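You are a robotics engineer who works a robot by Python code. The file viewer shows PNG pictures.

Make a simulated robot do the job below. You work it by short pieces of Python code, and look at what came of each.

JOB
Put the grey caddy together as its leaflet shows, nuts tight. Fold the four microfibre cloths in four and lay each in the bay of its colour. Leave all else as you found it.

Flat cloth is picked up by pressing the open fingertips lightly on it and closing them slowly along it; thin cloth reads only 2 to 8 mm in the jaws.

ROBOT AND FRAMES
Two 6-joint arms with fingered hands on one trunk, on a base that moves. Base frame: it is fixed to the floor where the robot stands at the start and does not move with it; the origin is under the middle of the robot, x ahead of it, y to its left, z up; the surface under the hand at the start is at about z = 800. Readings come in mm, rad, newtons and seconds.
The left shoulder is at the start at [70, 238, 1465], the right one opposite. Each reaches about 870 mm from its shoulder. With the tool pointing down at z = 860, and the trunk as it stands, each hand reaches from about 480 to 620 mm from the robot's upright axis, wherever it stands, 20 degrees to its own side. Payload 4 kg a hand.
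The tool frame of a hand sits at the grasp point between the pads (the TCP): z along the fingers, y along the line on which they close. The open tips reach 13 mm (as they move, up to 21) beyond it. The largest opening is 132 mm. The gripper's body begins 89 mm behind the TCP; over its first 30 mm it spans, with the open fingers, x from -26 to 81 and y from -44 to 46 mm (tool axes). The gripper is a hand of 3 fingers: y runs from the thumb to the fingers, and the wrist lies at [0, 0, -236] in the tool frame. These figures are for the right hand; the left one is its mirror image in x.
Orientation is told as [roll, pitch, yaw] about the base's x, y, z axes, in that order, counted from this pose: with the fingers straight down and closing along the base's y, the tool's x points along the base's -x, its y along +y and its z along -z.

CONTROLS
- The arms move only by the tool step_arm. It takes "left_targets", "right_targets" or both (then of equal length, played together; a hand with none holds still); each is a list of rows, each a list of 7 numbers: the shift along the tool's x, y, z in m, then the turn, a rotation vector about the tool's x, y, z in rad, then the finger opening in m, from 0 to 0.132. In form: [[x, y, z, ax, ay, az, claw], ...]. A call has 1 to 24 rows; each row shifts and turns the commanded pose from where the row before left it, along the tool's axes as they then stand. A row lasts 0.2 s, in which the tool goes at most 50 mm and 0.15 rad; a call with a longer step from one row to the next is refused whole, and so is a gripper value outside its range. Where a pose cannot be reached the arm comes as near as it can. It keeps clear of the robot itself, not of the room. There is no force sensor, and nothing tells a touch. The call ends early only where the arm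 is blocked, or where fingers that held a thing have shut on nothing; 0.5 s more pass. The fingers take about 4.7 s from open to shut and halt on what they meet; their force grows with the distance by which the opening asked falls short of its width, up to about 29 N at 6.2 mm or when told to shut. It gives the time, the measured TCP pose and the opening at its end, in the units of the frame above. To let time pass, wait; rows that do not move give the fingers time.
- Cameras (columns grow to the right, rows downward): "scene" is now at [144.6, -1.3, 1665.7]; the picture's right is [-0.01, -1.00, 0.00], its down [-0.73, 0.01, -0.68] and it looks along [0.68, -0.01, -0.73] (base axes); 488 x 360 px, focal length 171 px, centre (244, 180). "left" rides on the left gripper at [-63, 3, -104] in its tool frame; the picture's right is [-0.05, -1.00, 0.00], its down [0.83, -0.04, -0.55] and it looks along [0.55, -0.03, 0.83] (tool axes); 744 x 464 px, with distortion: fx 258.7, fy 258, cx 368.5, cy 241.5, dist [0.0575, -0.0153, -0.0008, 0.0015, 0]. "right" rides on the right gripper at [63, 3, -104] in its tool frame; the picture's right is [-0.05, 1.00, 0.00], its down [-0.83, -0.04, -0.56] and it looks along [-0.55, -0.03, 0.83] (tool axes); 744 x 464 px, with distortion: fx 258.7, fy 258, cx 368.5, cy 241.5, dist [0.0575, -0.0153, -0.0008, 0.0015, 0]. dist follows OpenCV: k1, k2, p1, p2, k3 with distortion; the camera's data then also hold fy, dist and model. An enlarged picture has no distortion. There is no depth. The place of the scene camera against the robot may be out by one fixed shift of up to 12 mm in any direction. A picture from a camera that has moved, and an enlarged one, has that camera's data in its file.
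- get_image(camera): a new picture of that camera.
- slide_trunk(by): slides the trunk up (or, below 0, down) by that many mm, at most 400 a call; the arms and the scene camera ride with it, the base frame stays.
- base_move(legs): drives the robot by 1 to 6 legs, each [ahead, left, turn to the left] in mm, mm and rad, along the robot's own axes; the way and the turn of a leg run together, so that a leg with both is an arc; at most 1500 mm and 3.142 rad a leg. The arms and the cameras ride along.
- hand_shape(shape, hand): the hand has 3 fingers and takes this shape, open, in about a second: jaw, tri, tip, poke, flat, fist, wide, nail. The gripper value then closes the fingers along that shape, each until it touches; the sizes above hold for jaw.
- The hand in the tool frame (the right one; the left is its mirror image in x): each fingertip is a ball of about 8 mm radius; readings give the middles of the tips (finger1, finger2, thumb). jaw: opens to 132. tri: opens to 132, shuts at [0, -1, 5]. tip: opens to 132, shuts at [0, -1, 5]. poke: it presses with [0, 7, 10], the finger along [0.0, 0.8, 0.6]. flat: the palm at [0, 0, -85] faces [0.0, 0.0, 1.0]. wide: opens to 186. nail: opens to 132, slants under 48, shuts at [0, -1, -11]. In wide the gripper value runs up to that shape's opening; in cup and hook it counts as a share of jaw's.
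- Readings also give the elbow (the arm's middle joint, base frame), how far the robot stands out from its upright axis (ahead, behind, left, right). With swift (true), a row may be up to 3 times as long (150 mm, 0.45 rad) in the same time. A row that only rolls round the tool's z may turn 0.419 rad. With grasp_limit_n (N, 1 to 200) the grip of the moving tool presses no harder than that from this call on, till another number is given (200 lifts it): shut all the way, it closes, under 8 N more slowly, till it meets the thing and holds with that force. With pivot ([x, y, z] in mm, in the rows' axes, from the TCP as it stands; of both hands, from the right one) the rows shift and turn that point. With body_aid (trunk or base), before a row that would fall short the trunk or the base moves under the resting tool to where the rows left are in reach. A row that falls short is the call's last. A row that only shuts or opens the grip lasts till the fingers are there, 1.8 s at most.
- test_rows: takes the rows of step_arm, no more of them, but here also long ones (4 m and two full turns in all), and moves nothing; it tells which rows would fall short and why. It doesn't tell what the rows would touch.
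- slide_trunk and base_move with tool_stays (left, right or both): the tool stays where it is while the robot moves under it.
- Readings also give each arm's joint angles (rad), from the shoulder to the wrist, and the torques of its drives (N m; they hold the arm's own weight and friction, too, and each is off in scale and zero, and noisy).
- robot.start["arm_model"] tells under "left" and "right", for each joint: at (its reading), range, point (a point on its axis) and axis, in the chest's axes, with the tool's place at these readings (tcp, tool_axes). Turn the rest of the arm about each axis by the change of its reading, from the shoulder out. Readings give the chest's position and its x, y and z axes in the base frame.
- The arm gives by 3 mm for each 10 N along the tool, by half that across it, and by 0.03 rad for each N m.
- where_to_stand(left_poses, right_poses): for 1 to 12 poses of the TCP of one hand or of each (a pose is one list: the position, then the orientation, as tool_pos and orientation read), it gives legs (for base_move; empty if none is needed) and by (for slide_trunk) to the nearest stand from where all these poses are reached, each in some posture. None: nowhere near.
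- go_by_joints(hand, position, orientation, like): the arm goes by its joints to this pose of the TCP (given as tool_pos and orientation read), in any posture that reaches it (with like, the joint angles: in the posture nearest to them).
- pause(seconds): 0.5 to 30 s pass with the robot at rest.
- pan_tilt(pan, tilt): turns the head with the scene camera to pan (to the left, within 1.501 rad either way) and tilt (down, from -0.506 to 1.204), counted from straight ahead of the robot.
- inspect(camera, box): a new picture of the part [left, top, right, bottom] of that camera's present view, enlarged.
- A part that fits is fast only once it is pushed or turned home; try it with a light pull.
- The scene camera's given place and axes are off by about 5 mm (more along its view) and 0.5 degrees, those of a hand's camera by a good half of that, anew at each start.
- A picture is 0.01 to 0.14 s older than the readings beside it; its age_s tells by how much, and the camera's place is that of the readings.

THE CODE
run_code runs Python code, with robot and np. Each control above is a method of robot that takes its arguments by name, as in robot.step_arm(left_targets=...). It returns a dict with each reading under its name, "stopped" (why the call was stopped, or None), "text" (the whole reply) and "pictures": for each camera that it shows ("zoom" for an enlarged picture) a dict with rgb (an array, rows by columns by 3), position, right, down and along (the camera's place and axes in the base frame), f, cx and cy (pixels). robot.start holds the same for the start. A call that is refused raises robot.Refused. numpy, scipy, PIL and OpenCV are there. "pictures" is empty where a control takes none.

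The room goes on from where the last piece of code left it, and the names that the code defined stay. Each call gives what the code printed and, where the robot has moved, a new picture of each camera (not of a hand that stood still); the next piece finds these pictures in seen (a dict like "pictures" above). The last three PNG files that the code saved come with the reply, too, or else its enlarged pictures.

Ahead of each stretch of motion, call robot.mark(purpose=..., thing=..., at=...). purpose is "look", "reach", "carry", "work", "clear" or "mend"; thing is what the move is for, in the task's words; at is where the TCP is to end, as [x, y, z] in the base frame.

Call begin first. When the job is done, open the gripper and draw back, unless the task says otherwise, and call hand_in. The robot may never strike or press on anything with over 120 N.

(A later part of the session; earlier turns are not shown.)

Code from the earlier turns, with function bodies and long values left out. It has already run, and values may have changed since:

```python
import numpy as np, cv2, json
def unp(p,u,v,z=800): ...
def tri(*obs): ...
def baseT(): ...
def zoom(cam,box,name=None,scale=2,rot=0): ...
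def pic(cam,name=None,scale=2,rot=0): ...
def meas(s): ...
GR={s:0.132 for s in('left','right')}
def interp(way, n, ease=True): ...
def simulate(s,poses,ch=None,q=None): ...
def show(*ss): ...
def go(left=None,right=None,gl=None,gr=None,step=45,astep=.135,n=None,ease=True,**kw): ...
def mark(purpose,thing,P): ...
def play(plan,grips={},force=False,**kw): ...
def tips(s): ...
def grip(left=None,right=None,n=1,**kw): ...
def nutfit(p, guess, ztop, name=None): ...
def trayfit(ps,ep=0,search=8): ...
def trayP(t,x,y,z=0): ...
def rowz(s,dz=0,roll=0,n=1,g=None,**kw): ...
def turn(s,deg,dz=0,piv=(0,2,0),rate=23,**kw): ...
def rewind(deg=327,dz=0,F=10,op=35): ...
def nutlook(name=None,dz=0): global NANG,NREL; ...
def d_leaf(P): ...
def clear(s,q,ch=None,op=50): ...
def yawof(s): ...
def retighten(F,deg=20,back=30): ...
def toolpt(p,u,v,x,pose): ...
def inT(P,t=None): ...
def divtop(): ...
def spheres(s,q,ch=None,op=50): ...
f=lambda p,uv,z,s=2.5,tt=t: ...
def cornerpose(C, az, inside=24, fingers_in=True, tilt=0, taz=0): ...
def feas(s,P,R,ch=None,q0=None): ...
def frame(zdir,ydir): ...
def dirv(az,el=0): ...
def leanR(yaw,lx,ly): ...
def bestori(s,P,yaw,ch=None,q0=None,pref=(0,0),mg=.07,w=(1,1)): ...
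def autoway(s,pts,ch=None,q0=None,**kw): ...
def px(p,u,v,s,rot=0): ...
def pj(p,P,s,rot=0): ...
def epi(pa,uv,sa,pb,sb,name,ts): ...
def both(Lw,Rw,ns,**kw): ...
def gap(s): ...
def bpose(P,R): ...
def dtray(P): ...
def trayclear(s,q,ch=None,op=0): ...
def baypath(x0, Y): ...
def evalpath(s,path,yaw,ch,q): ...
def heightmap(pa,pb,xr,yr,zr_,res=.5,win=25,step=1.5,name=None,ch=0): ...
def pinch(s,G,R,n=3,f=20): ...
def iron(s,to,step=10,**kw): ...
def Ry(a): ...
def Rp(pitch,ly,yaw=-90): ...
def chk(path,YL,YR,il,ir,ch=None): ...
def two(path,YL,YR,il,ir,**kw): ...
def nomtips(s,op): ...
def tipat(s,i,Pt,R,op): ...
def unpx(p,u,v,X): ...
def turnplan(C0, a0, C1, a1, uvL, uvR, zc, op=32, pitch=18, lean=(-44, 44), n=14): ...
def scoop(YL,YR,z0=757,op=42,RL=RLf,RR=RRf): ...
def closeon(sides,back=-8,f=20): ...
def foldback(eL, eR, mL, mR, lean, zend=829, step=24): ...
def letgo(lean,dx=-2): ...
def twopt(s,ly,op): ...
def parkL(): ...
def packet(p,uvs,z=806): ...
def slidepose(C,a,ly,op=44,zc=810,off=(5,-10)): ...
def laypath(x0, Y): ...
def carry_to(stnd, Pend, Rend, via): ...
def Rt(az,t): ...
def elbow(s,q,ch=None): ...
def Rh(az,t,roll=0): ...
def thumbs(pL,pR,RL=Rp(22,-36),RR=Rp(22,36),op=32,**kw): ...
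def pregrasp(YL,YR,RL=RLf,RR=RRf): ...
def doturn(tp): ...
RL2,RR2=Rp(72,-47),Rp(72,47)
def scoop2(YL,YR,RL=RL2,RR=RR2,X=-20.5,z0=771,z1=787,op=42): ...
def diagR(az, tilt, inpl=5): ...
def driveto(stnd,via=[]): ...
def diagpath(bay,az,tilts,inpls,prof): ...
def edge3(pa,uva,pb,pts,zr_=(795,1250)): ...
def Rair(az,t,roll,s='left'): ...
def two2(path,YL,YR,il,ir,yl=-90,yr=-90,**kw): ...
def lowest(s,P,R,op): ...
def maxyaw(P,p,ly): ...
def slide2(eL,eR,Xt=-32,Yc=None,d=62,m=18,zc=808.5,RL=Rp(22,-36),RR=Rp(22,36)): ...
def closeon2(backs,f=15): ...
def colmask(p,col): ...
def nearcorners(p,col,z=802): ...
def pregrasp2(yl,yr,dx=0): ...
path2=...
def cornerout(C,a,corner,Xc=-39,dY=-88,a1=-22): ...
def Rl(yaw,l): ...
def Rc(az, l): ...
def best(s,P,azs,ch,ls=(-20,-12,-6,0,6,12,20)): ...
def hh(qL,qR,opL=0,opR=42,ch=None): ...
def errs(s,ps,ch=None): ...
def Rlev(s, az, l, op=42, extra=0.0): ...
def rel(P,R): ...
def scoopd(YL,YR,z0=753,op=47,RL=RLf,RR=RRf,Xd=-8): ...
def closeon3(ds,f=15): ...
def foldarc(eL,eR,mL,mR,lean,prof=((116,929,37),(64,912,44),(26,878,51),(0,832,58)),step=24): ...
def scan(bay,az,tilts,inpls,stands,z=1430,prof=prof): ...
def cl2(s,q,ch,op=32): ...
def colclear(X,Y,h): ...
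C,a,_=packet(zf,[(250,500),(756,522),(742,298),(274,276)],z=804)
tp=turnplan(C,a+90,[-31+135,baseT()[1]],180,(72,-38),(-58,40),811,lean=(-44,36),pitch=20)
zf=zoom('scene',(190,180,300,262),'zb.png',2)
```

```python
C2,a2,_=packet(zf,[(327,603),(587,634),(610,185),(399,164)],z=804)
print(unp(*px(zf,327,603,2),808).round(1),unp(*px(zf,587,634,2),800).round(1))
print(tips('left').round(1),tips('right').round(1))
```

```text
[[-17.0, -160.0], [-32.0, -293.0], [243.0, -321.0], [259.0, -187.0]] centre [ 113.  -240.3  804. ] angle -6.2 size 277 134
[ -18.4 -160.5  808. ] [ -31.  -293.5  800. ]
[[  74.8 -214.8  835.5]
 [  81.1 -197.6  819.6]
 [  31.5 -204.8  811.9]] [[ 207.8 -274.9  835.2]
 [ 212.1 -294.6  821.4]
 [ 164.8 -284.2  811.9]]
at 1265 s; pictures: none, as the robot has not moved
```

```python
aa=a2+180;u=dirv(aa)[:2];w=dirv(aa+90)[:2]
uv={s:((tips(s)[2][:2]-C2[:2])@u,(tips(s)[2][:2]-C2[:2])@w) for s in('left','right')};print(uv)
tp=turnplan(C2,aa,[-33+138,baseT()[1]],181.5,uv['left'],uv['right'],811,lean=(-44,36),pitch=20,n=3)
for s in tp: print(s,simulate(s,tp[s])[:2],np.round(tp[s][0][0]),np.round(tp[s][-1][0]))
play({s:tp[s][1:] for s in tp});show()
zf=zoom('scene',(190,180,300,262),'zb.png',2)
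```

```text
{'left': (np.float64(84.90695757214574), np.float64(-26.50781058567546)), 'right': (np.float64(-56.20934771983156), np.float64(37.95897277532318))}
left (0.06981606409877945, 0.0478653838434359) [  54. -202.  822.] [  42. -216.  822.]
right (0.06154059870637648, 0.18287155776375025) [ 187. -287.  823.] [ 185. -282.  823.]
left [  41.7 -215.7  822.5] rpy [  26.5  -40.9 -107.9] grip 32.5 q [0.09, -0.12, 1.25, 0.74, -1.14, -0.4]
right [ 185.3 -281.6  823.6] rpy [ 24.2  33.5 -75.9] grip 30.9 q [0.66, -0.09, 0.47, 0.72, -0.9, -0.47]
at 1266 s; pictures: scene, right, left, zb.png
```

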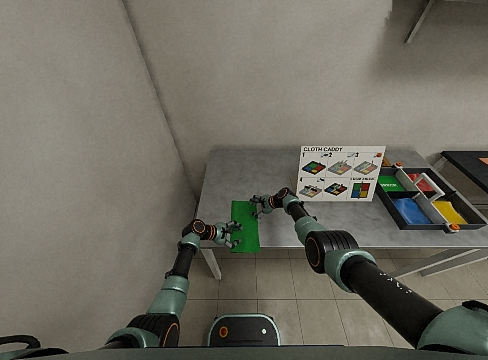

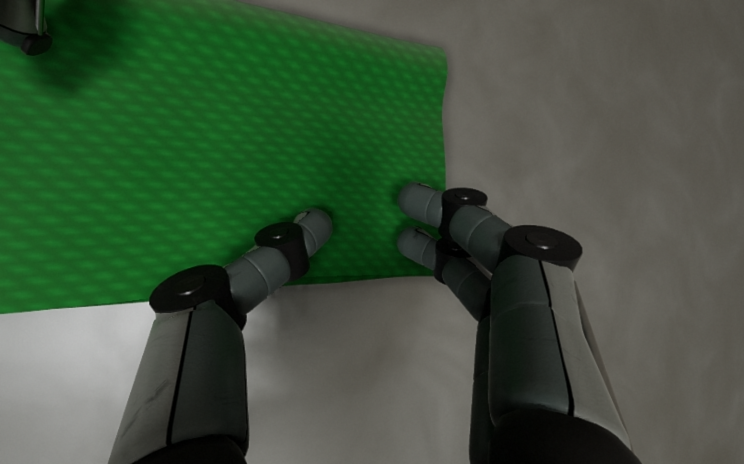

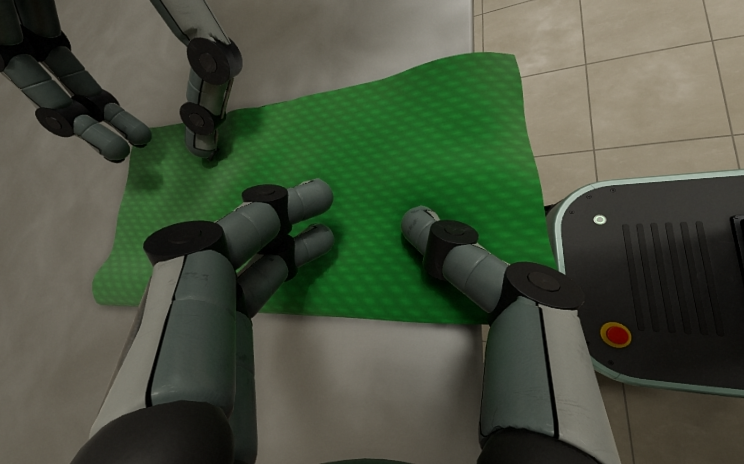

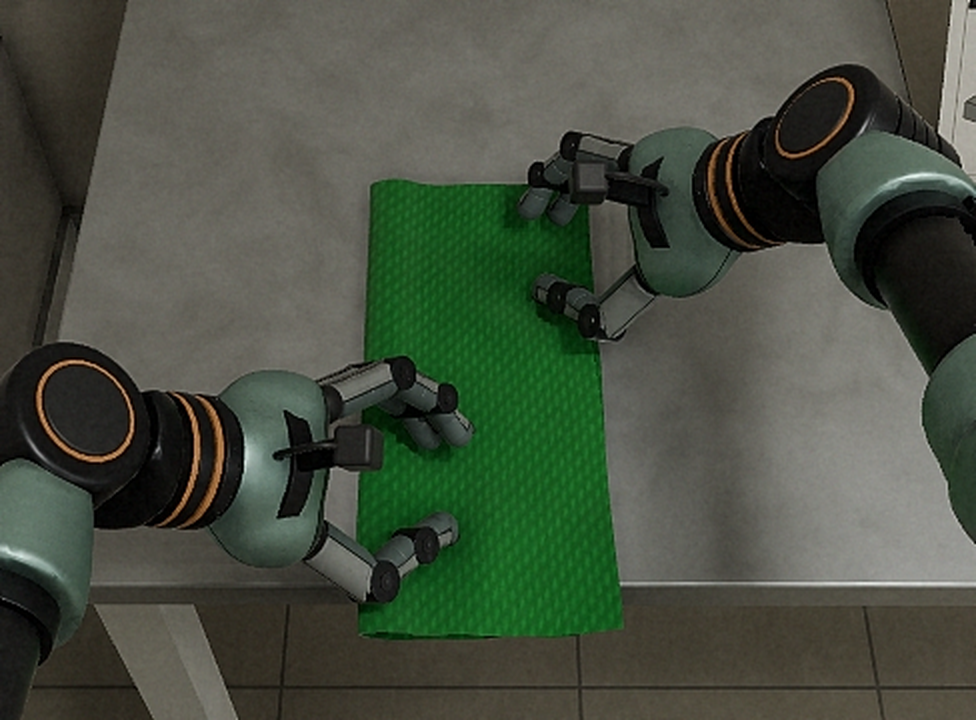

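```python
cl=unp(*px(zf,359,636,2),802);cr=unp(*px(zf,623,628,2),802);print(cl,cr)
mark('reach','green cloth, corners for the second fold',[-68,cr[1]-32,800])
pregrasp2(cl[1],cr[1],0);show()
zf=zoom('scene',(190,180,300,262),'zb.png',2)
pl=pic('left','pl.png',2);pr=pic('right','pr.png',2)
```

```text
[ -32.9 -177.2  802. ] [ -28.8 -311.7  802. ]
left [ -67.1 -144.9  799.7] rpy [  77.7  -12.9 -135.3] grip 42.2 q [-0.28, 0.06, 1.11, 1.98, -0.93, -2.12]
right [ -70.7 -342.   797.3] rpy [ 77.6  13.2 -44.7] grip 42.0 q [-0.29, 0.08, 1.1, 2.02, -0.93, -2.13]
at 1269 s; pictures: scene, right, left, zb.png, pl.png, pr.png
```

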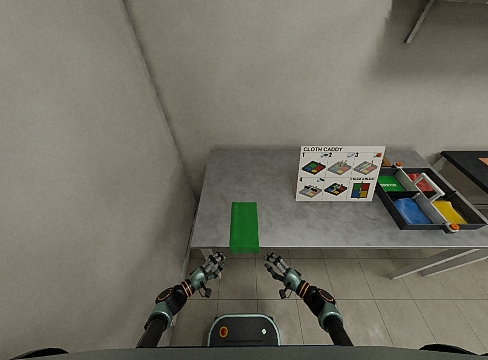

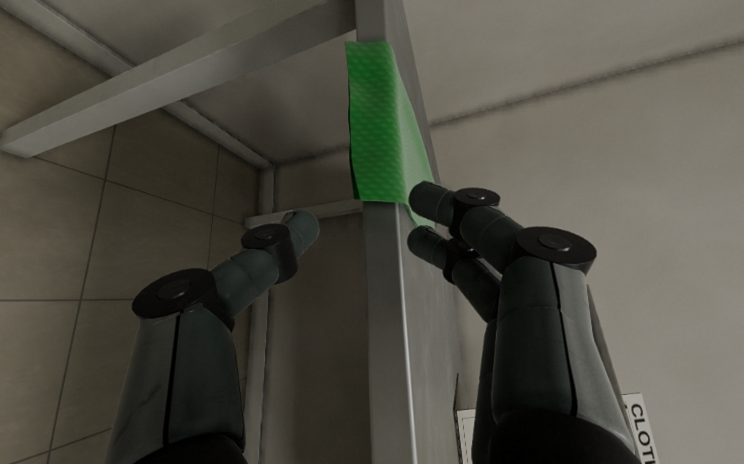

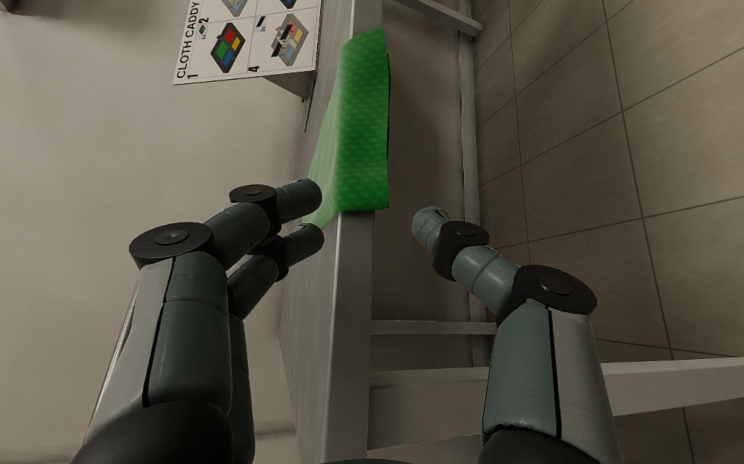

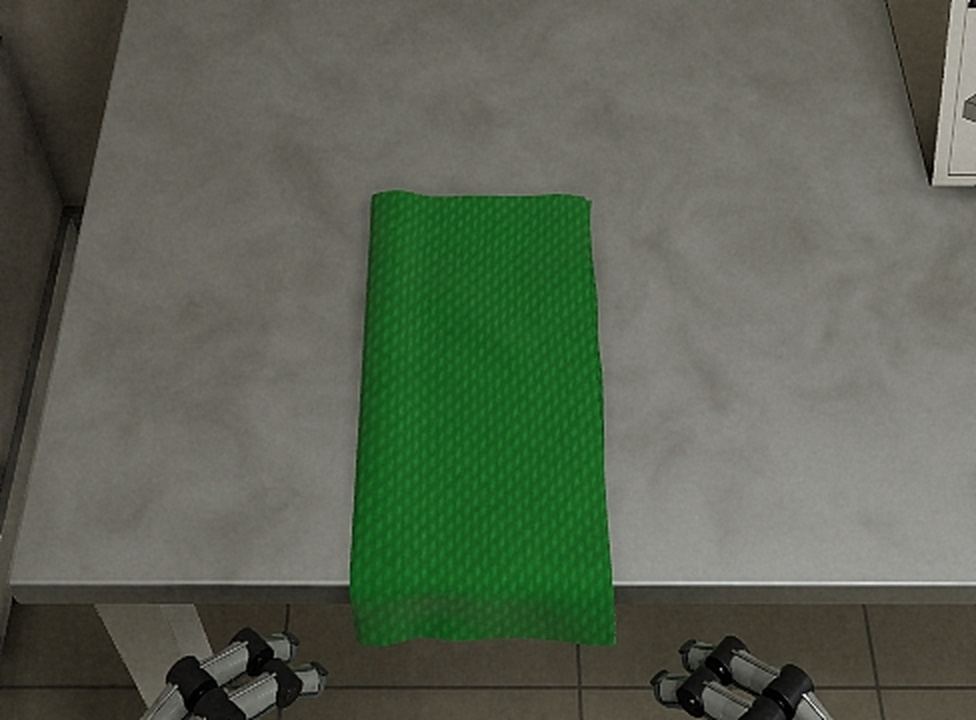

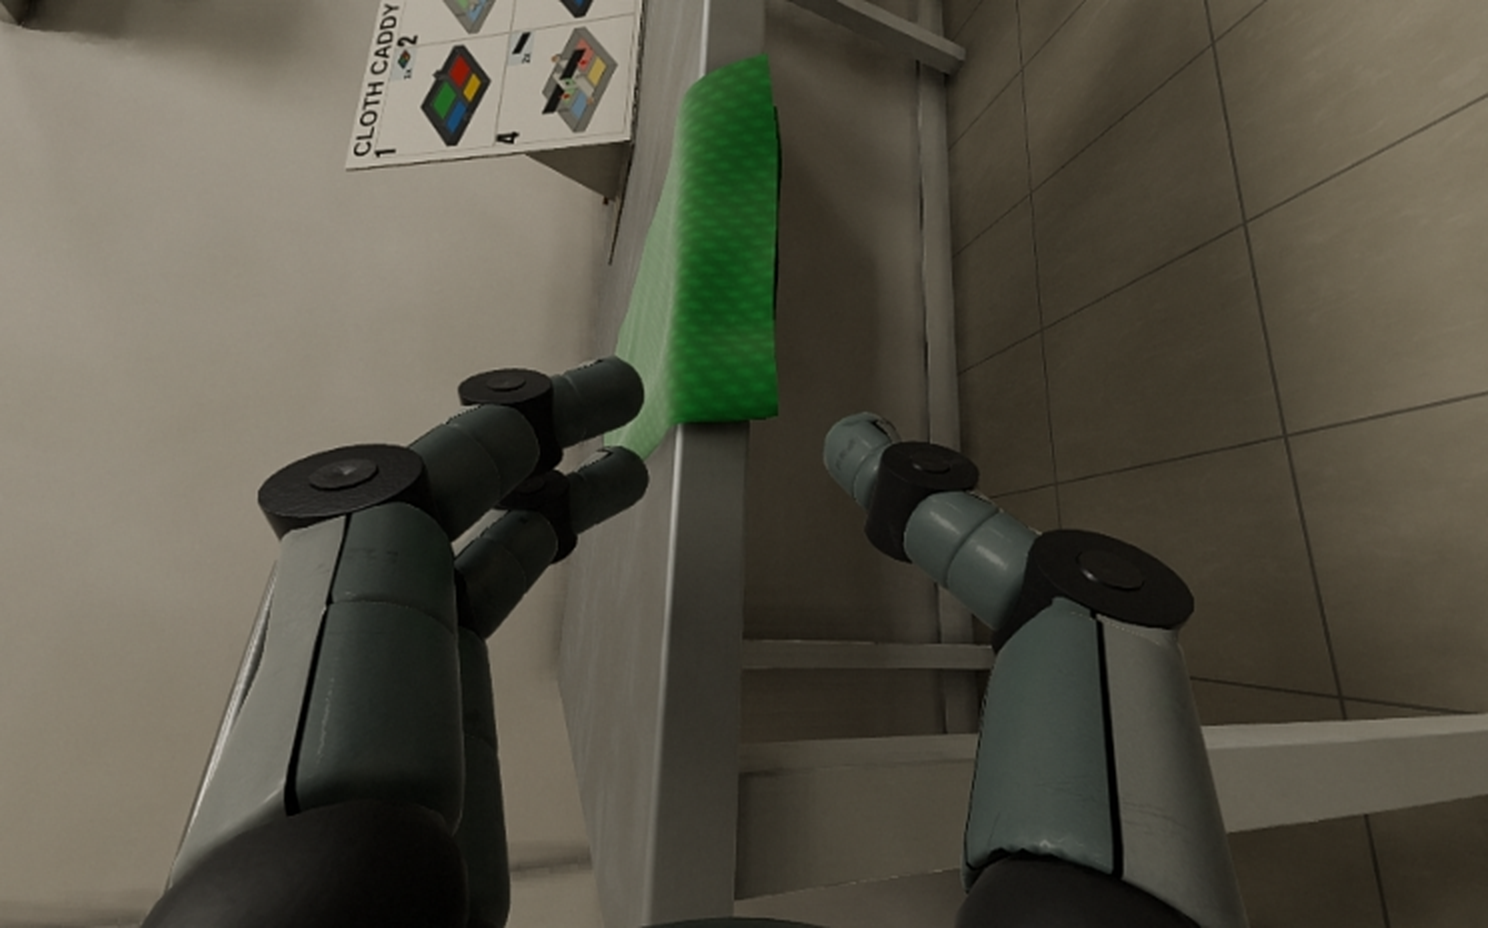

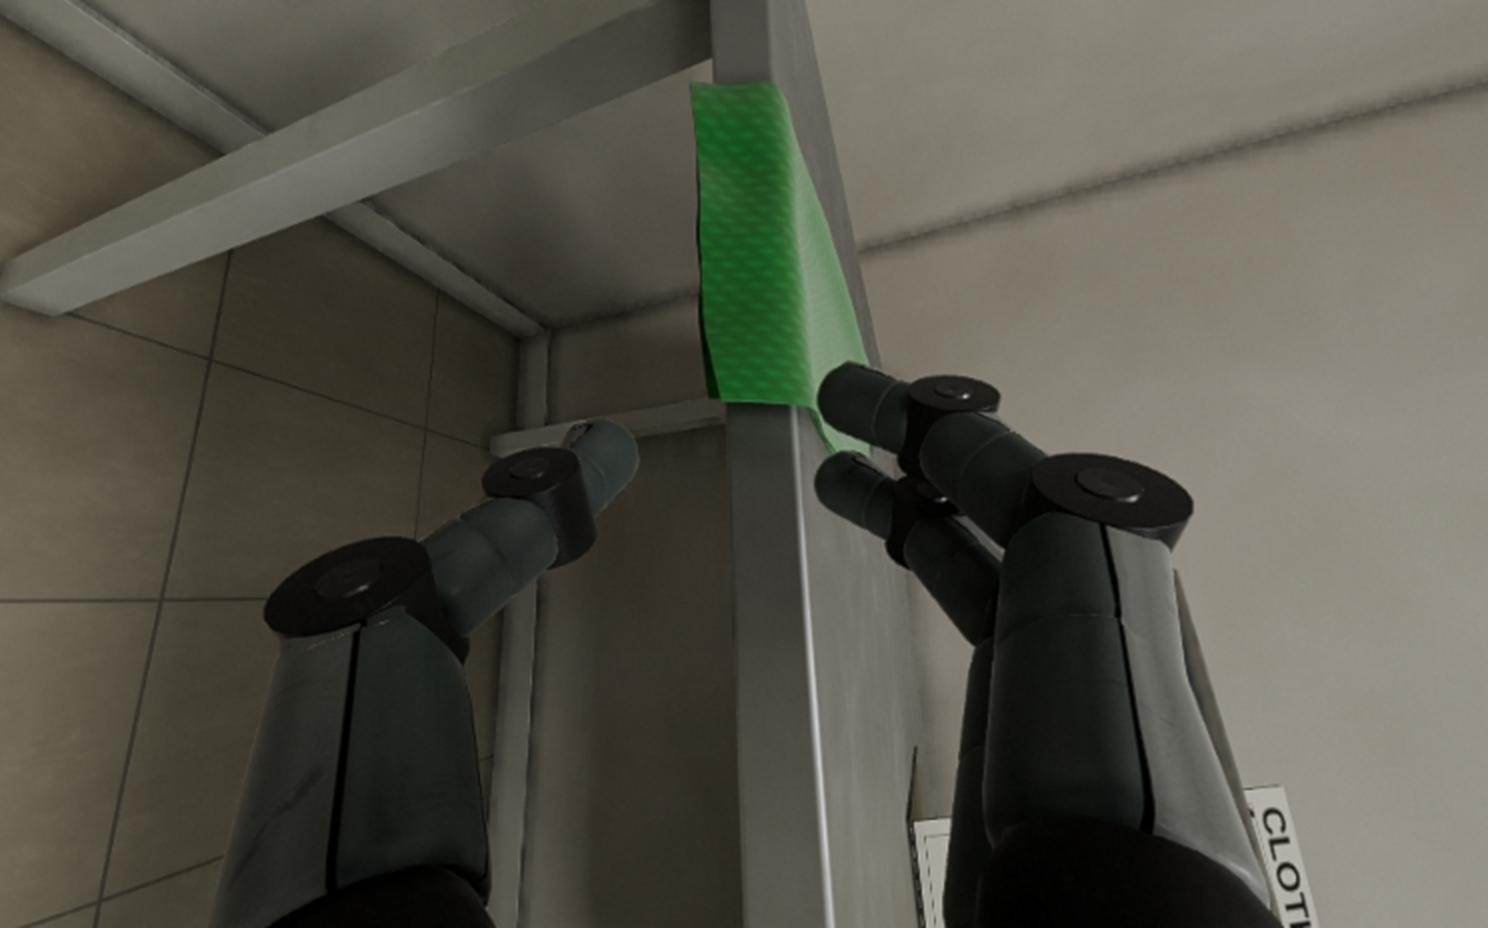

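```python
print('L',tri(px(pl,777,416,2),px(pr,691,83,2),px(zf,359,644,2)))
print('R top',tri(px(pl,767,55,2),px(pr,721,400,2),px(zf,615,644,2)))
print('R in',tri(px(pr,708,397,2),px(pl,770,60,2)))
print(unp(*px(zf,351,585,2),803),unp(*px(zf,613,585,2),803))
print(path2,RL2.round(2))
```

```text
L (array([ -25.4, -173.5,  770.2]), [2.0, 0.4, 2.0])
R top (array([ -29.3, -308.6,  779.8]), [0.8, 0.2, 0.8])
R in (array([ -29.2, -306.8,  777.1]), [1.8, 1.8])
[  -8.1 -171.8  803. ] [  -8.  -307.9  803. ]
[(-10, 880, 58), (0, 1000, 35), (-10, 1080, 20), (-50, 1070, 15), (-55, 1005, 15), (0, 985, 15), (70, 975, 20), (130, 955, 25), (190, 925, 30)] [[ 0.7  0.3  0.7]
 [ 0.7  0.  -0.7]
 [-0.2  0.9 -0.2]]
at 1269 s; pictures: none, as the robot has not moved
```

```python
def scoop3(spec,op=42):
    a={}
    for s,(Y,X,z0,z1,R) in spec.items():
        sg=1 if s=='left' else -1
        w=[(tipat(s,2,p,R,op),R) for p in[(X-14,Y+sg*14,z0-2),(X,Y,z0),(-20,Y,z1)]]
        a[s]=interp([meas(s)]+w[:2],4,False)+interp([w[1],w[2]],3,False)
    return play(a,{s:op for s in a})
mark('reach','green cloth, corners for the second fold',[-15,-297,800])
scoop3(dict(left=(-172.5-11,-17,757,787,RL2),right=(-307+11,-18.5,764,787,RR2)));show()
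zf=zoom('scene',(190,180,300,262),'zb.png',2)
pl=pic('left','pl.png',2);pr=pic('right','pr.png',2)
```

```text
left [ -14.2 -180.7  816.4] rpy [  77.4  -13.  -135.8] grip 42.2 q [-0.18, -0.02, 1.11, 1.84, -0.87, -2.0]
right [ -13.3 -299.1  815.6] rpy [ 77.1  12.9 -44.2] grip 42.0 q [-0.19, -0.0, 1.12, 1.85, -0.86, -2.0]
at 1271 s; pictures: scene, right, left, zb.png, pl.png, pr.png
```

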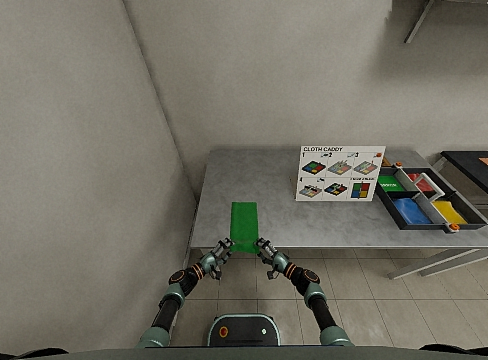

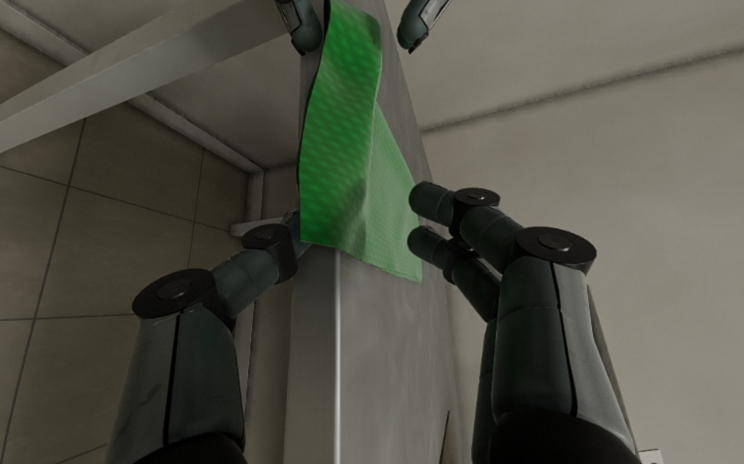

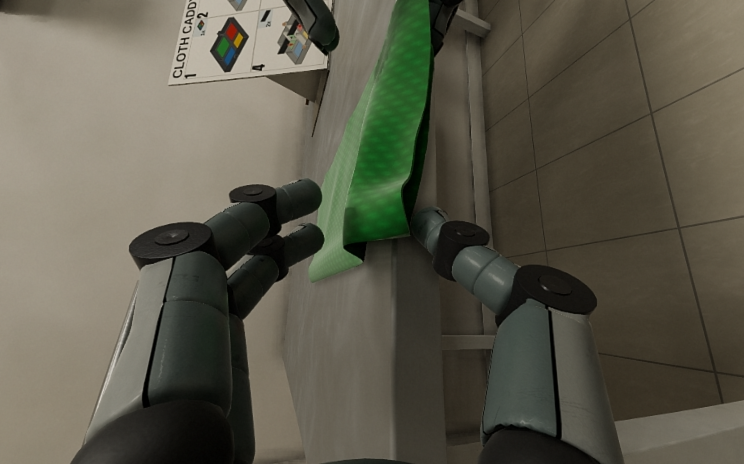

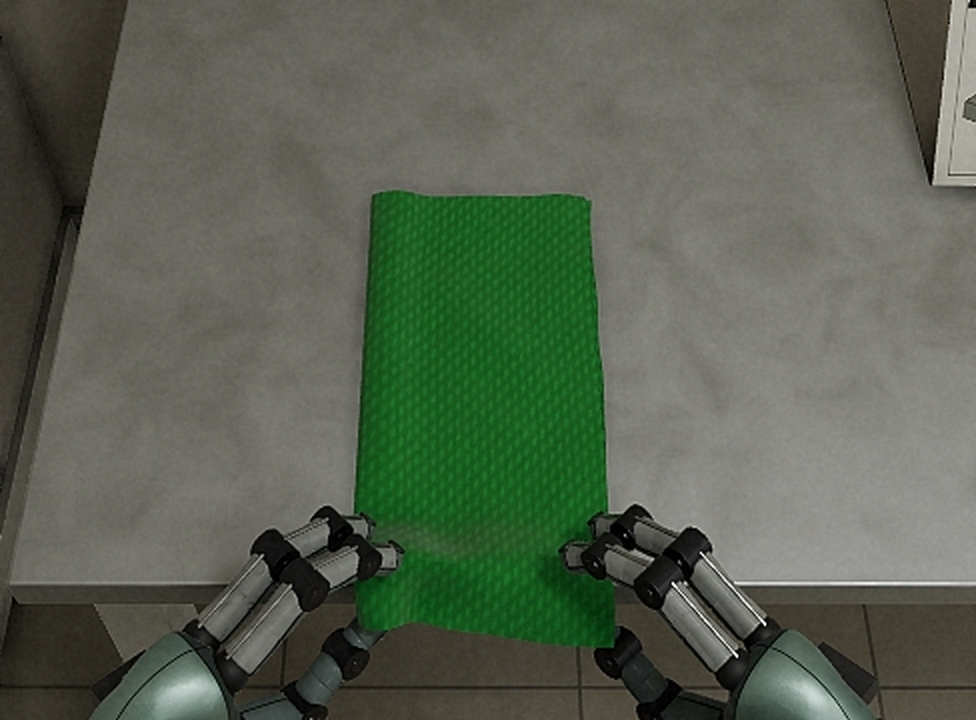

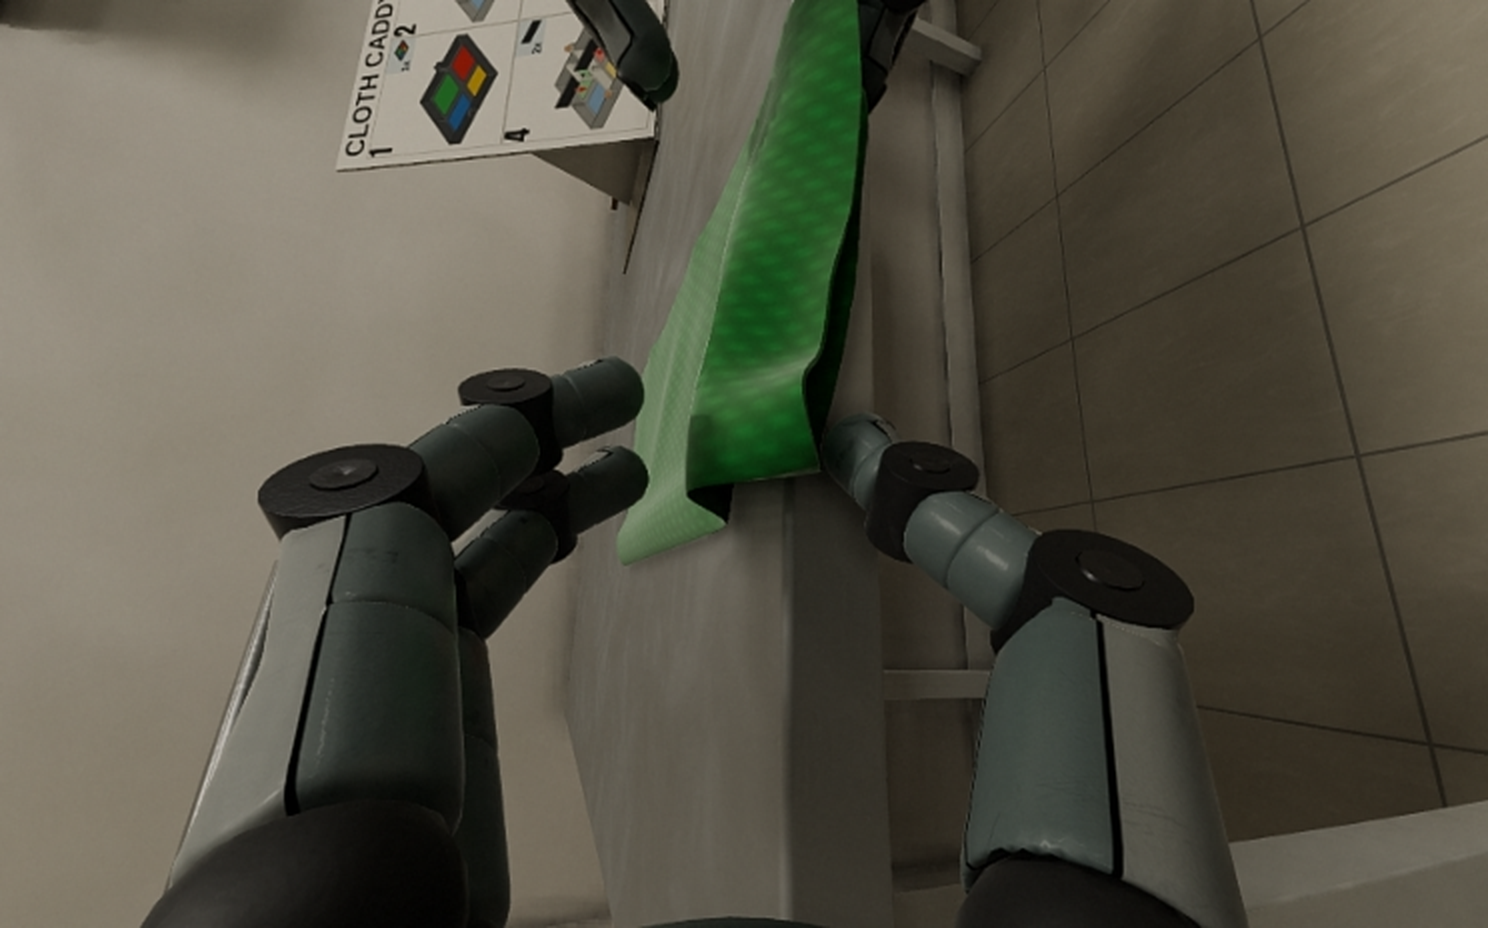

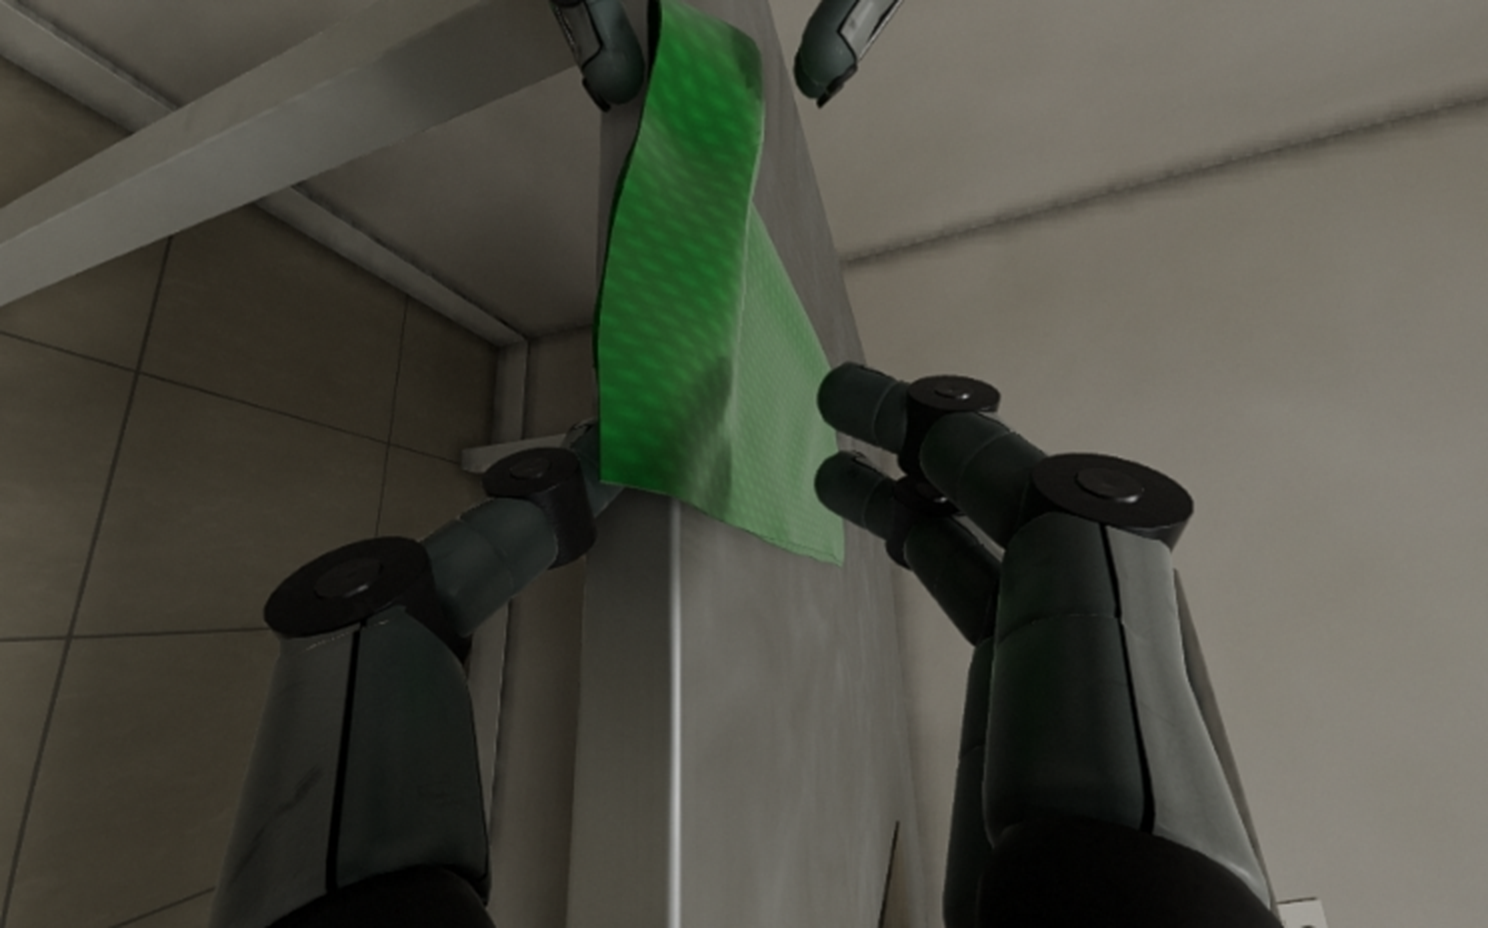

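```python
print('L corner',tri(px(pl,820,470,2),px(zf,360,630,2)))
print('L kink',tri(px(pl,806,372,2),px(zf,410,622,2)))
print('L arch',tri(px(pl,689,490,2),px(pr,752,35,2)))
print('R corner',tri(px(pr,601,482,2),px(zf,613,647,2)))
print(tips('left').round(1),tips('right').round(1))
z1=zoom('left',(310,150,470,290),'zl.png',1)
```

```text
L corner (array([ -29.7, -175.7,  802.8]), [2.1, 2.1])
L kink (array([ -24.7, -200.6,  802.8]), [3.0, 3.0])
L arch (array([  -6. , -171.8,  823.8]), [1.0, 1.0])
R corner (array([ -36.9, -306.8,  797.1]), [0.3, 0.3])
[[ -10.4 -193.3  845.4]
 [   6.3 -175.7  840.6]
 [ -20.5 -184.   786.7]] [[  -9.6 -286.6  844.1]
 [   7.1 -303.3  839.3]
 [ -19.9 -295.5  786.4]]
at 1271 s; pictures: zl.png
```

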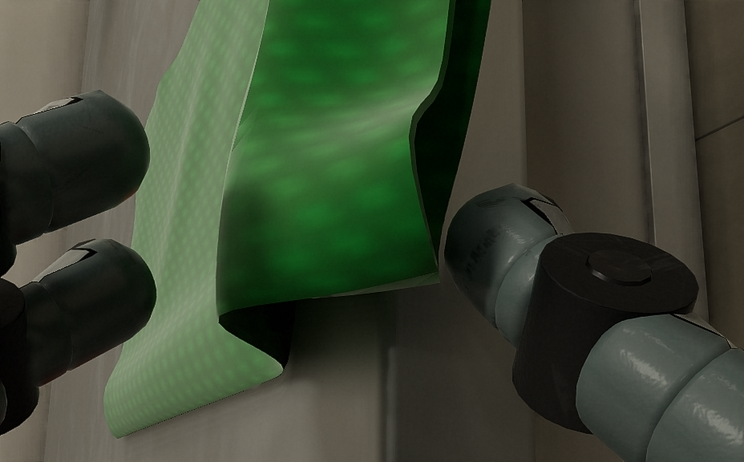

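```python
mark('mend','green cloth, left corner',meas('left')[0]+[-15,0,0])
PL,RL_=meas('left')
go(left=[(PL+[-15,0,1],RL_)],n=3,gl=42)
z1=zoom('left',(310,150,470,290),'zl.png',1);zf=zoom('scene',(190,180,300,262),'zb.png',2)
```

```text
at 1272 s; pictures: scene, left, zl.png, zb.png
```

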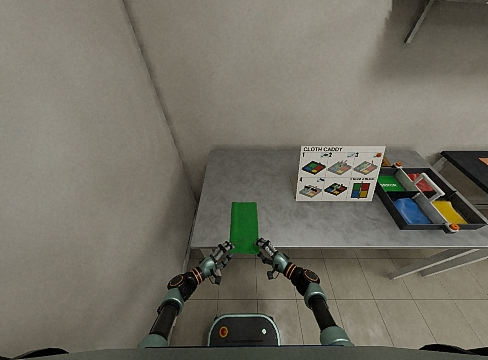

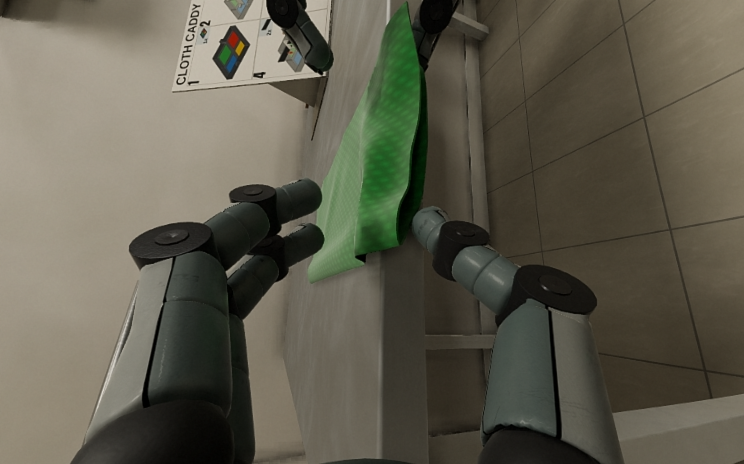

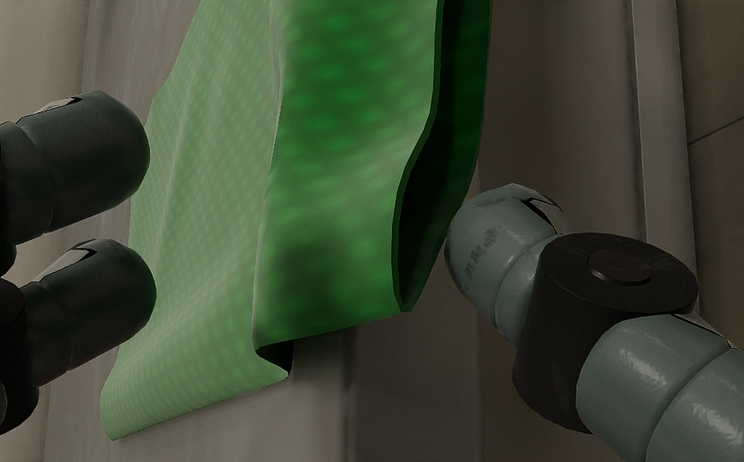

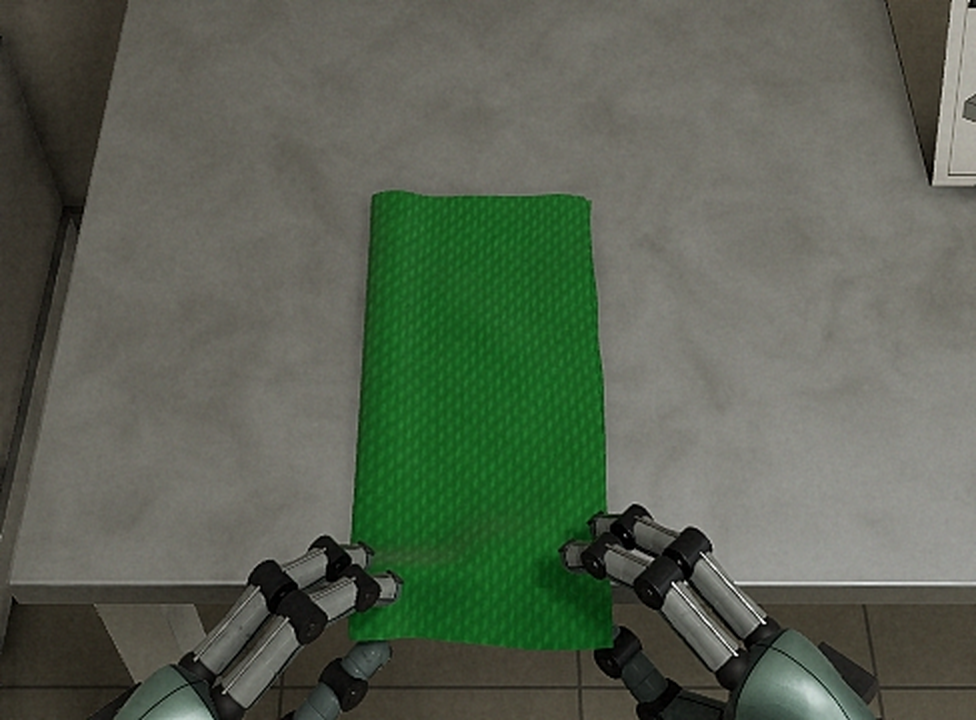

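```python
go(left=[(PL+[-6,2,-3],RL_),(PL+[1,1,-2],RL_),(PL+[1,0,2],RL_)],n=3,gl=42,ease=False)
z1=zoom('left',(310,150,470,290),'zl.png',1);zf=zoom('scene',(190,180,300,262),'zb.png',2);pr=pic('right','pr.png',1)
```

```text
at 1273 s; pictures: scene, left, zl.png, zb.png, pr.png
```

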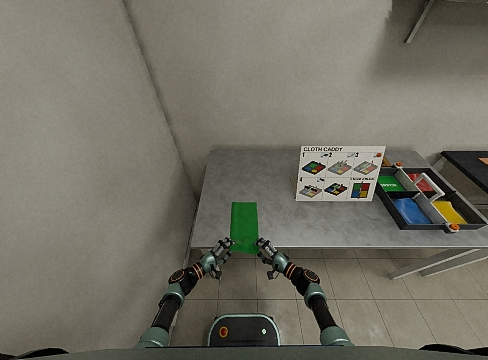

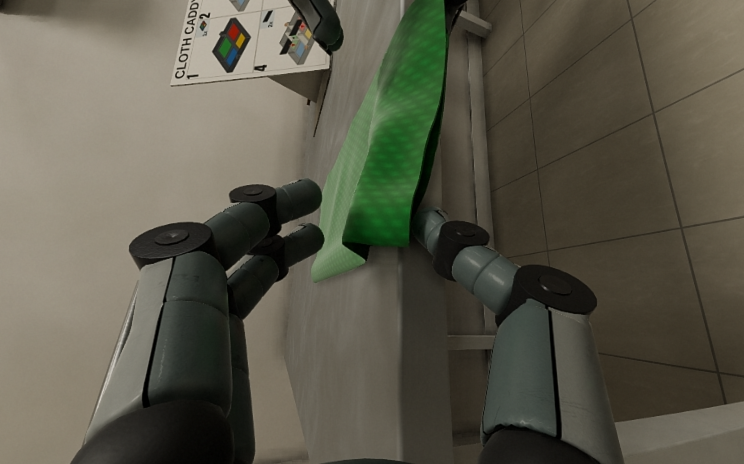

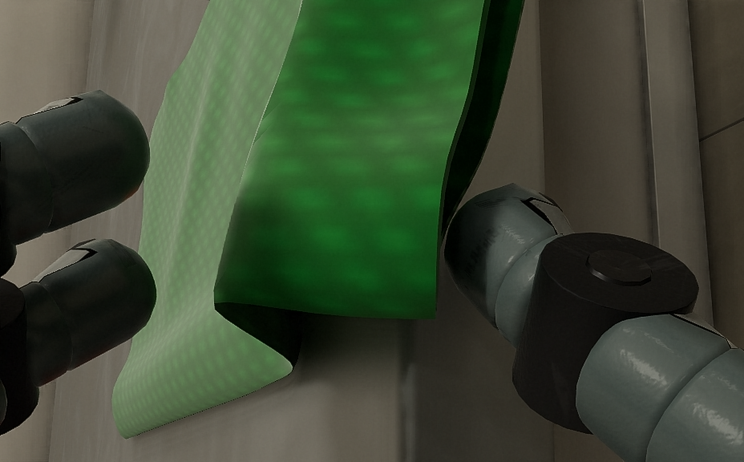

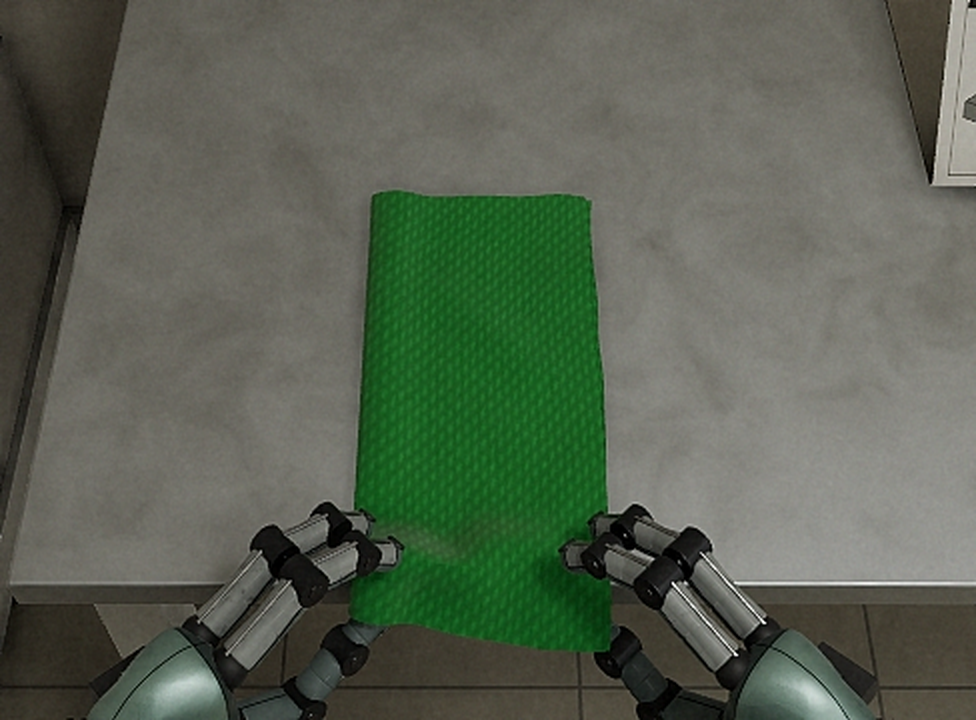

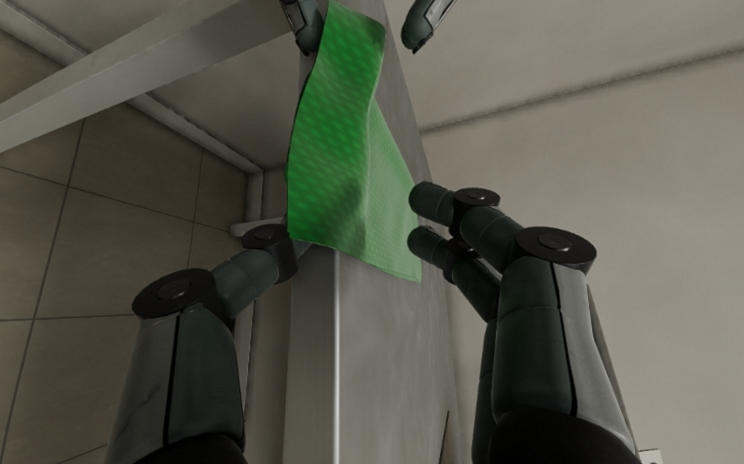

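```python
mark('reach','green cloth, corners for the second fold',meas('right')[0]+[-2,0,-6])
seq=[((-25,-184,789),36),((-30,-184,790),30),((-31,-184,791),24),((-31,-184,792),18),((-29,-184,793),12),((-24,-184,794),12),((-20,-184,795),12)]
Lw=[(tipat('left',2,p,RL2,o),RL2) for p,o in seq]
PR,RR_=meas('right');Rw=[(PR+np.array([-2,0,-6])*(k+1)/7,RR_) for k in range(7)]
play(dict(left=Lw,right=Rw),dict(left=[o for p,o in seq],right=list(np.linspace(37,12,7))))
print(tips('left').round(1))
z1=zoom('left',(310,150,470,290),'zl.png',1);z2=zoom('right',(280,150,440,290),'zr.png',1);zf=zoom('scene',(190,180,300,262),'zb.png',2)
```

```text
[[ -21.  -191.9  821.6]
 [  -4.4 -175.6  814.4]
 [ -19.  -181.8  803.2]]
at 1275 s; pictures: scene, right, left, zl.png, zr.png, zb.png
```

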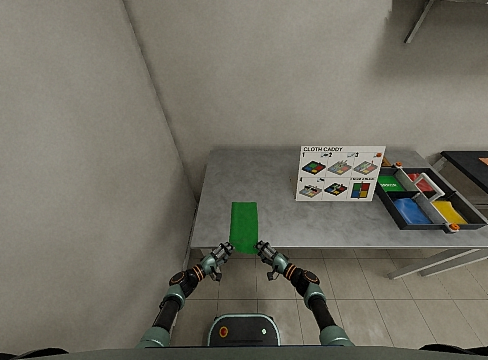

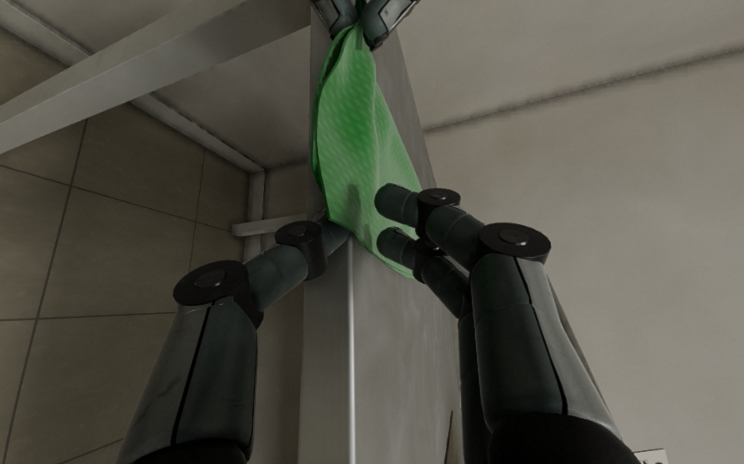

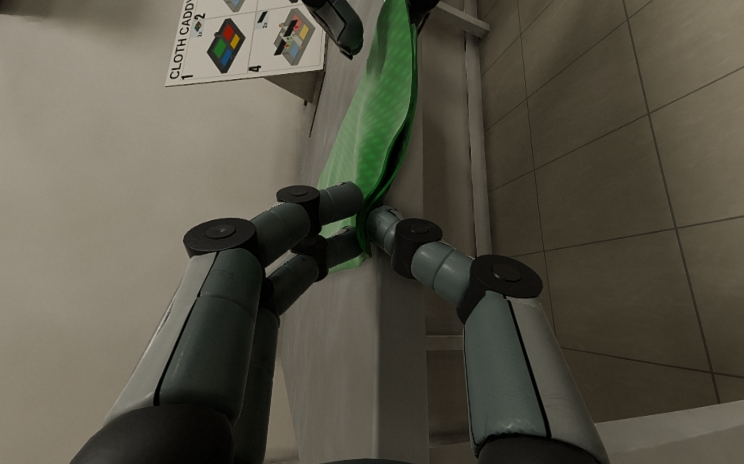

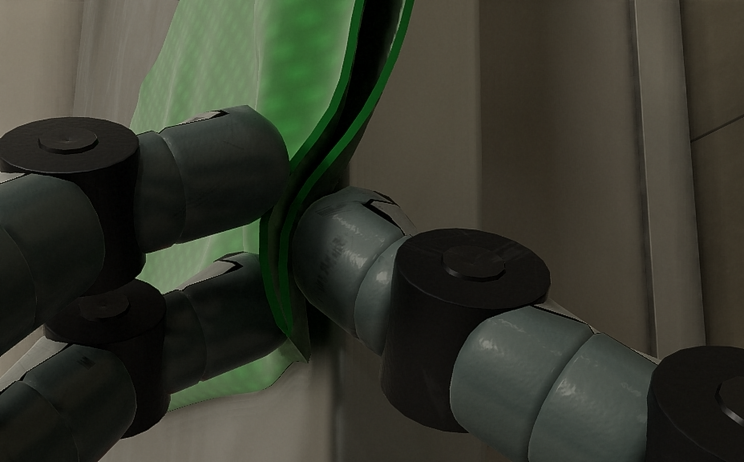

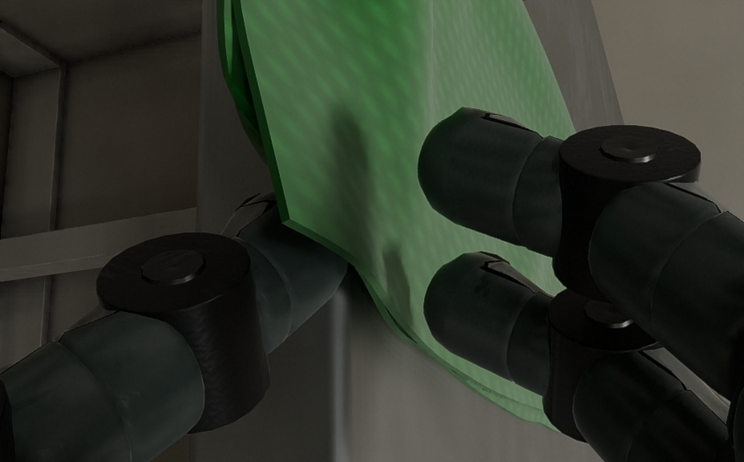

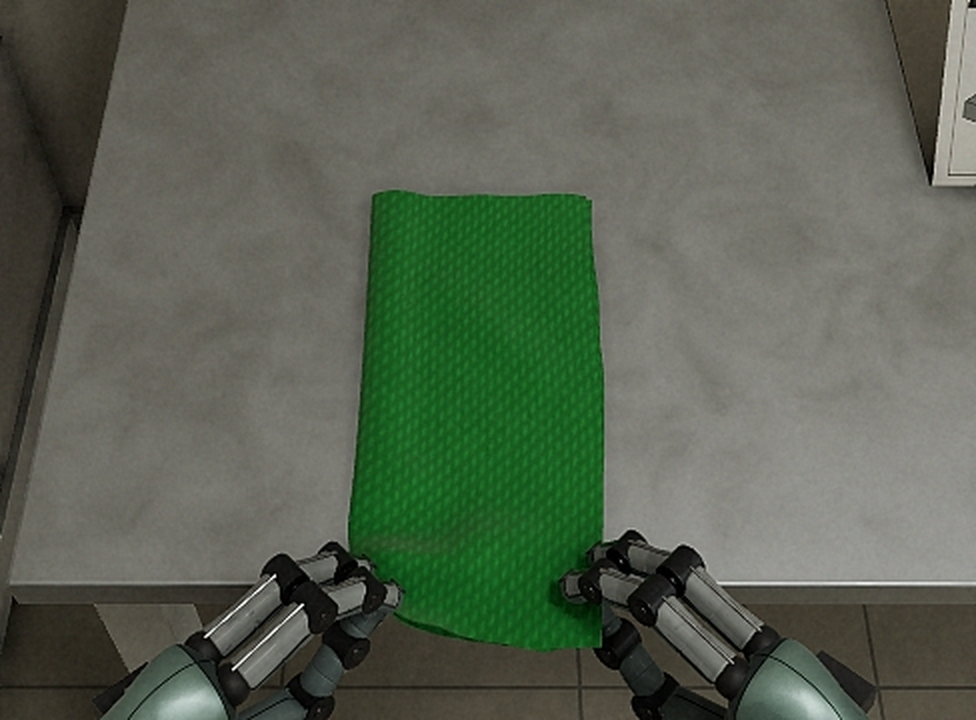

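```python
show();print(gap('left'),gap('right'),GR)
print(tips('right').round(1))
z3=zoom('scene',(220,232,266,262),'zb.png',2)
z2=zoom('right',(290,0,430,80),'zr.png',1)
z1=zoom('left',(330,190,410,270),'zl.png',1)
```

```text
left [ -17.8 -181.3  809.8] rpy [  77.5  -13.  -135.9] grip 10.7 q [-0.17, -0.02, 1.07, 1.86, -0.88, -2.04]
right [ -15.3 -299.2  809.6] rpy [ 77.2  12.9 -44.2] grip 13.0 q [-0.18, -0.0, 1.08, 1.87, -0.87, -2.04]
[21.1 19.4 16. ] [25.5 24.9 22.3] {'left': 0.012, 'right': 0.012}
[[ -16.8 -288.7  822.4]
 [  -1.2 -304.8  816.6]
 [ -17.2 -298.   798.7]]
at 1275 s; pictures: zb.png, zr.png, zl.png
```

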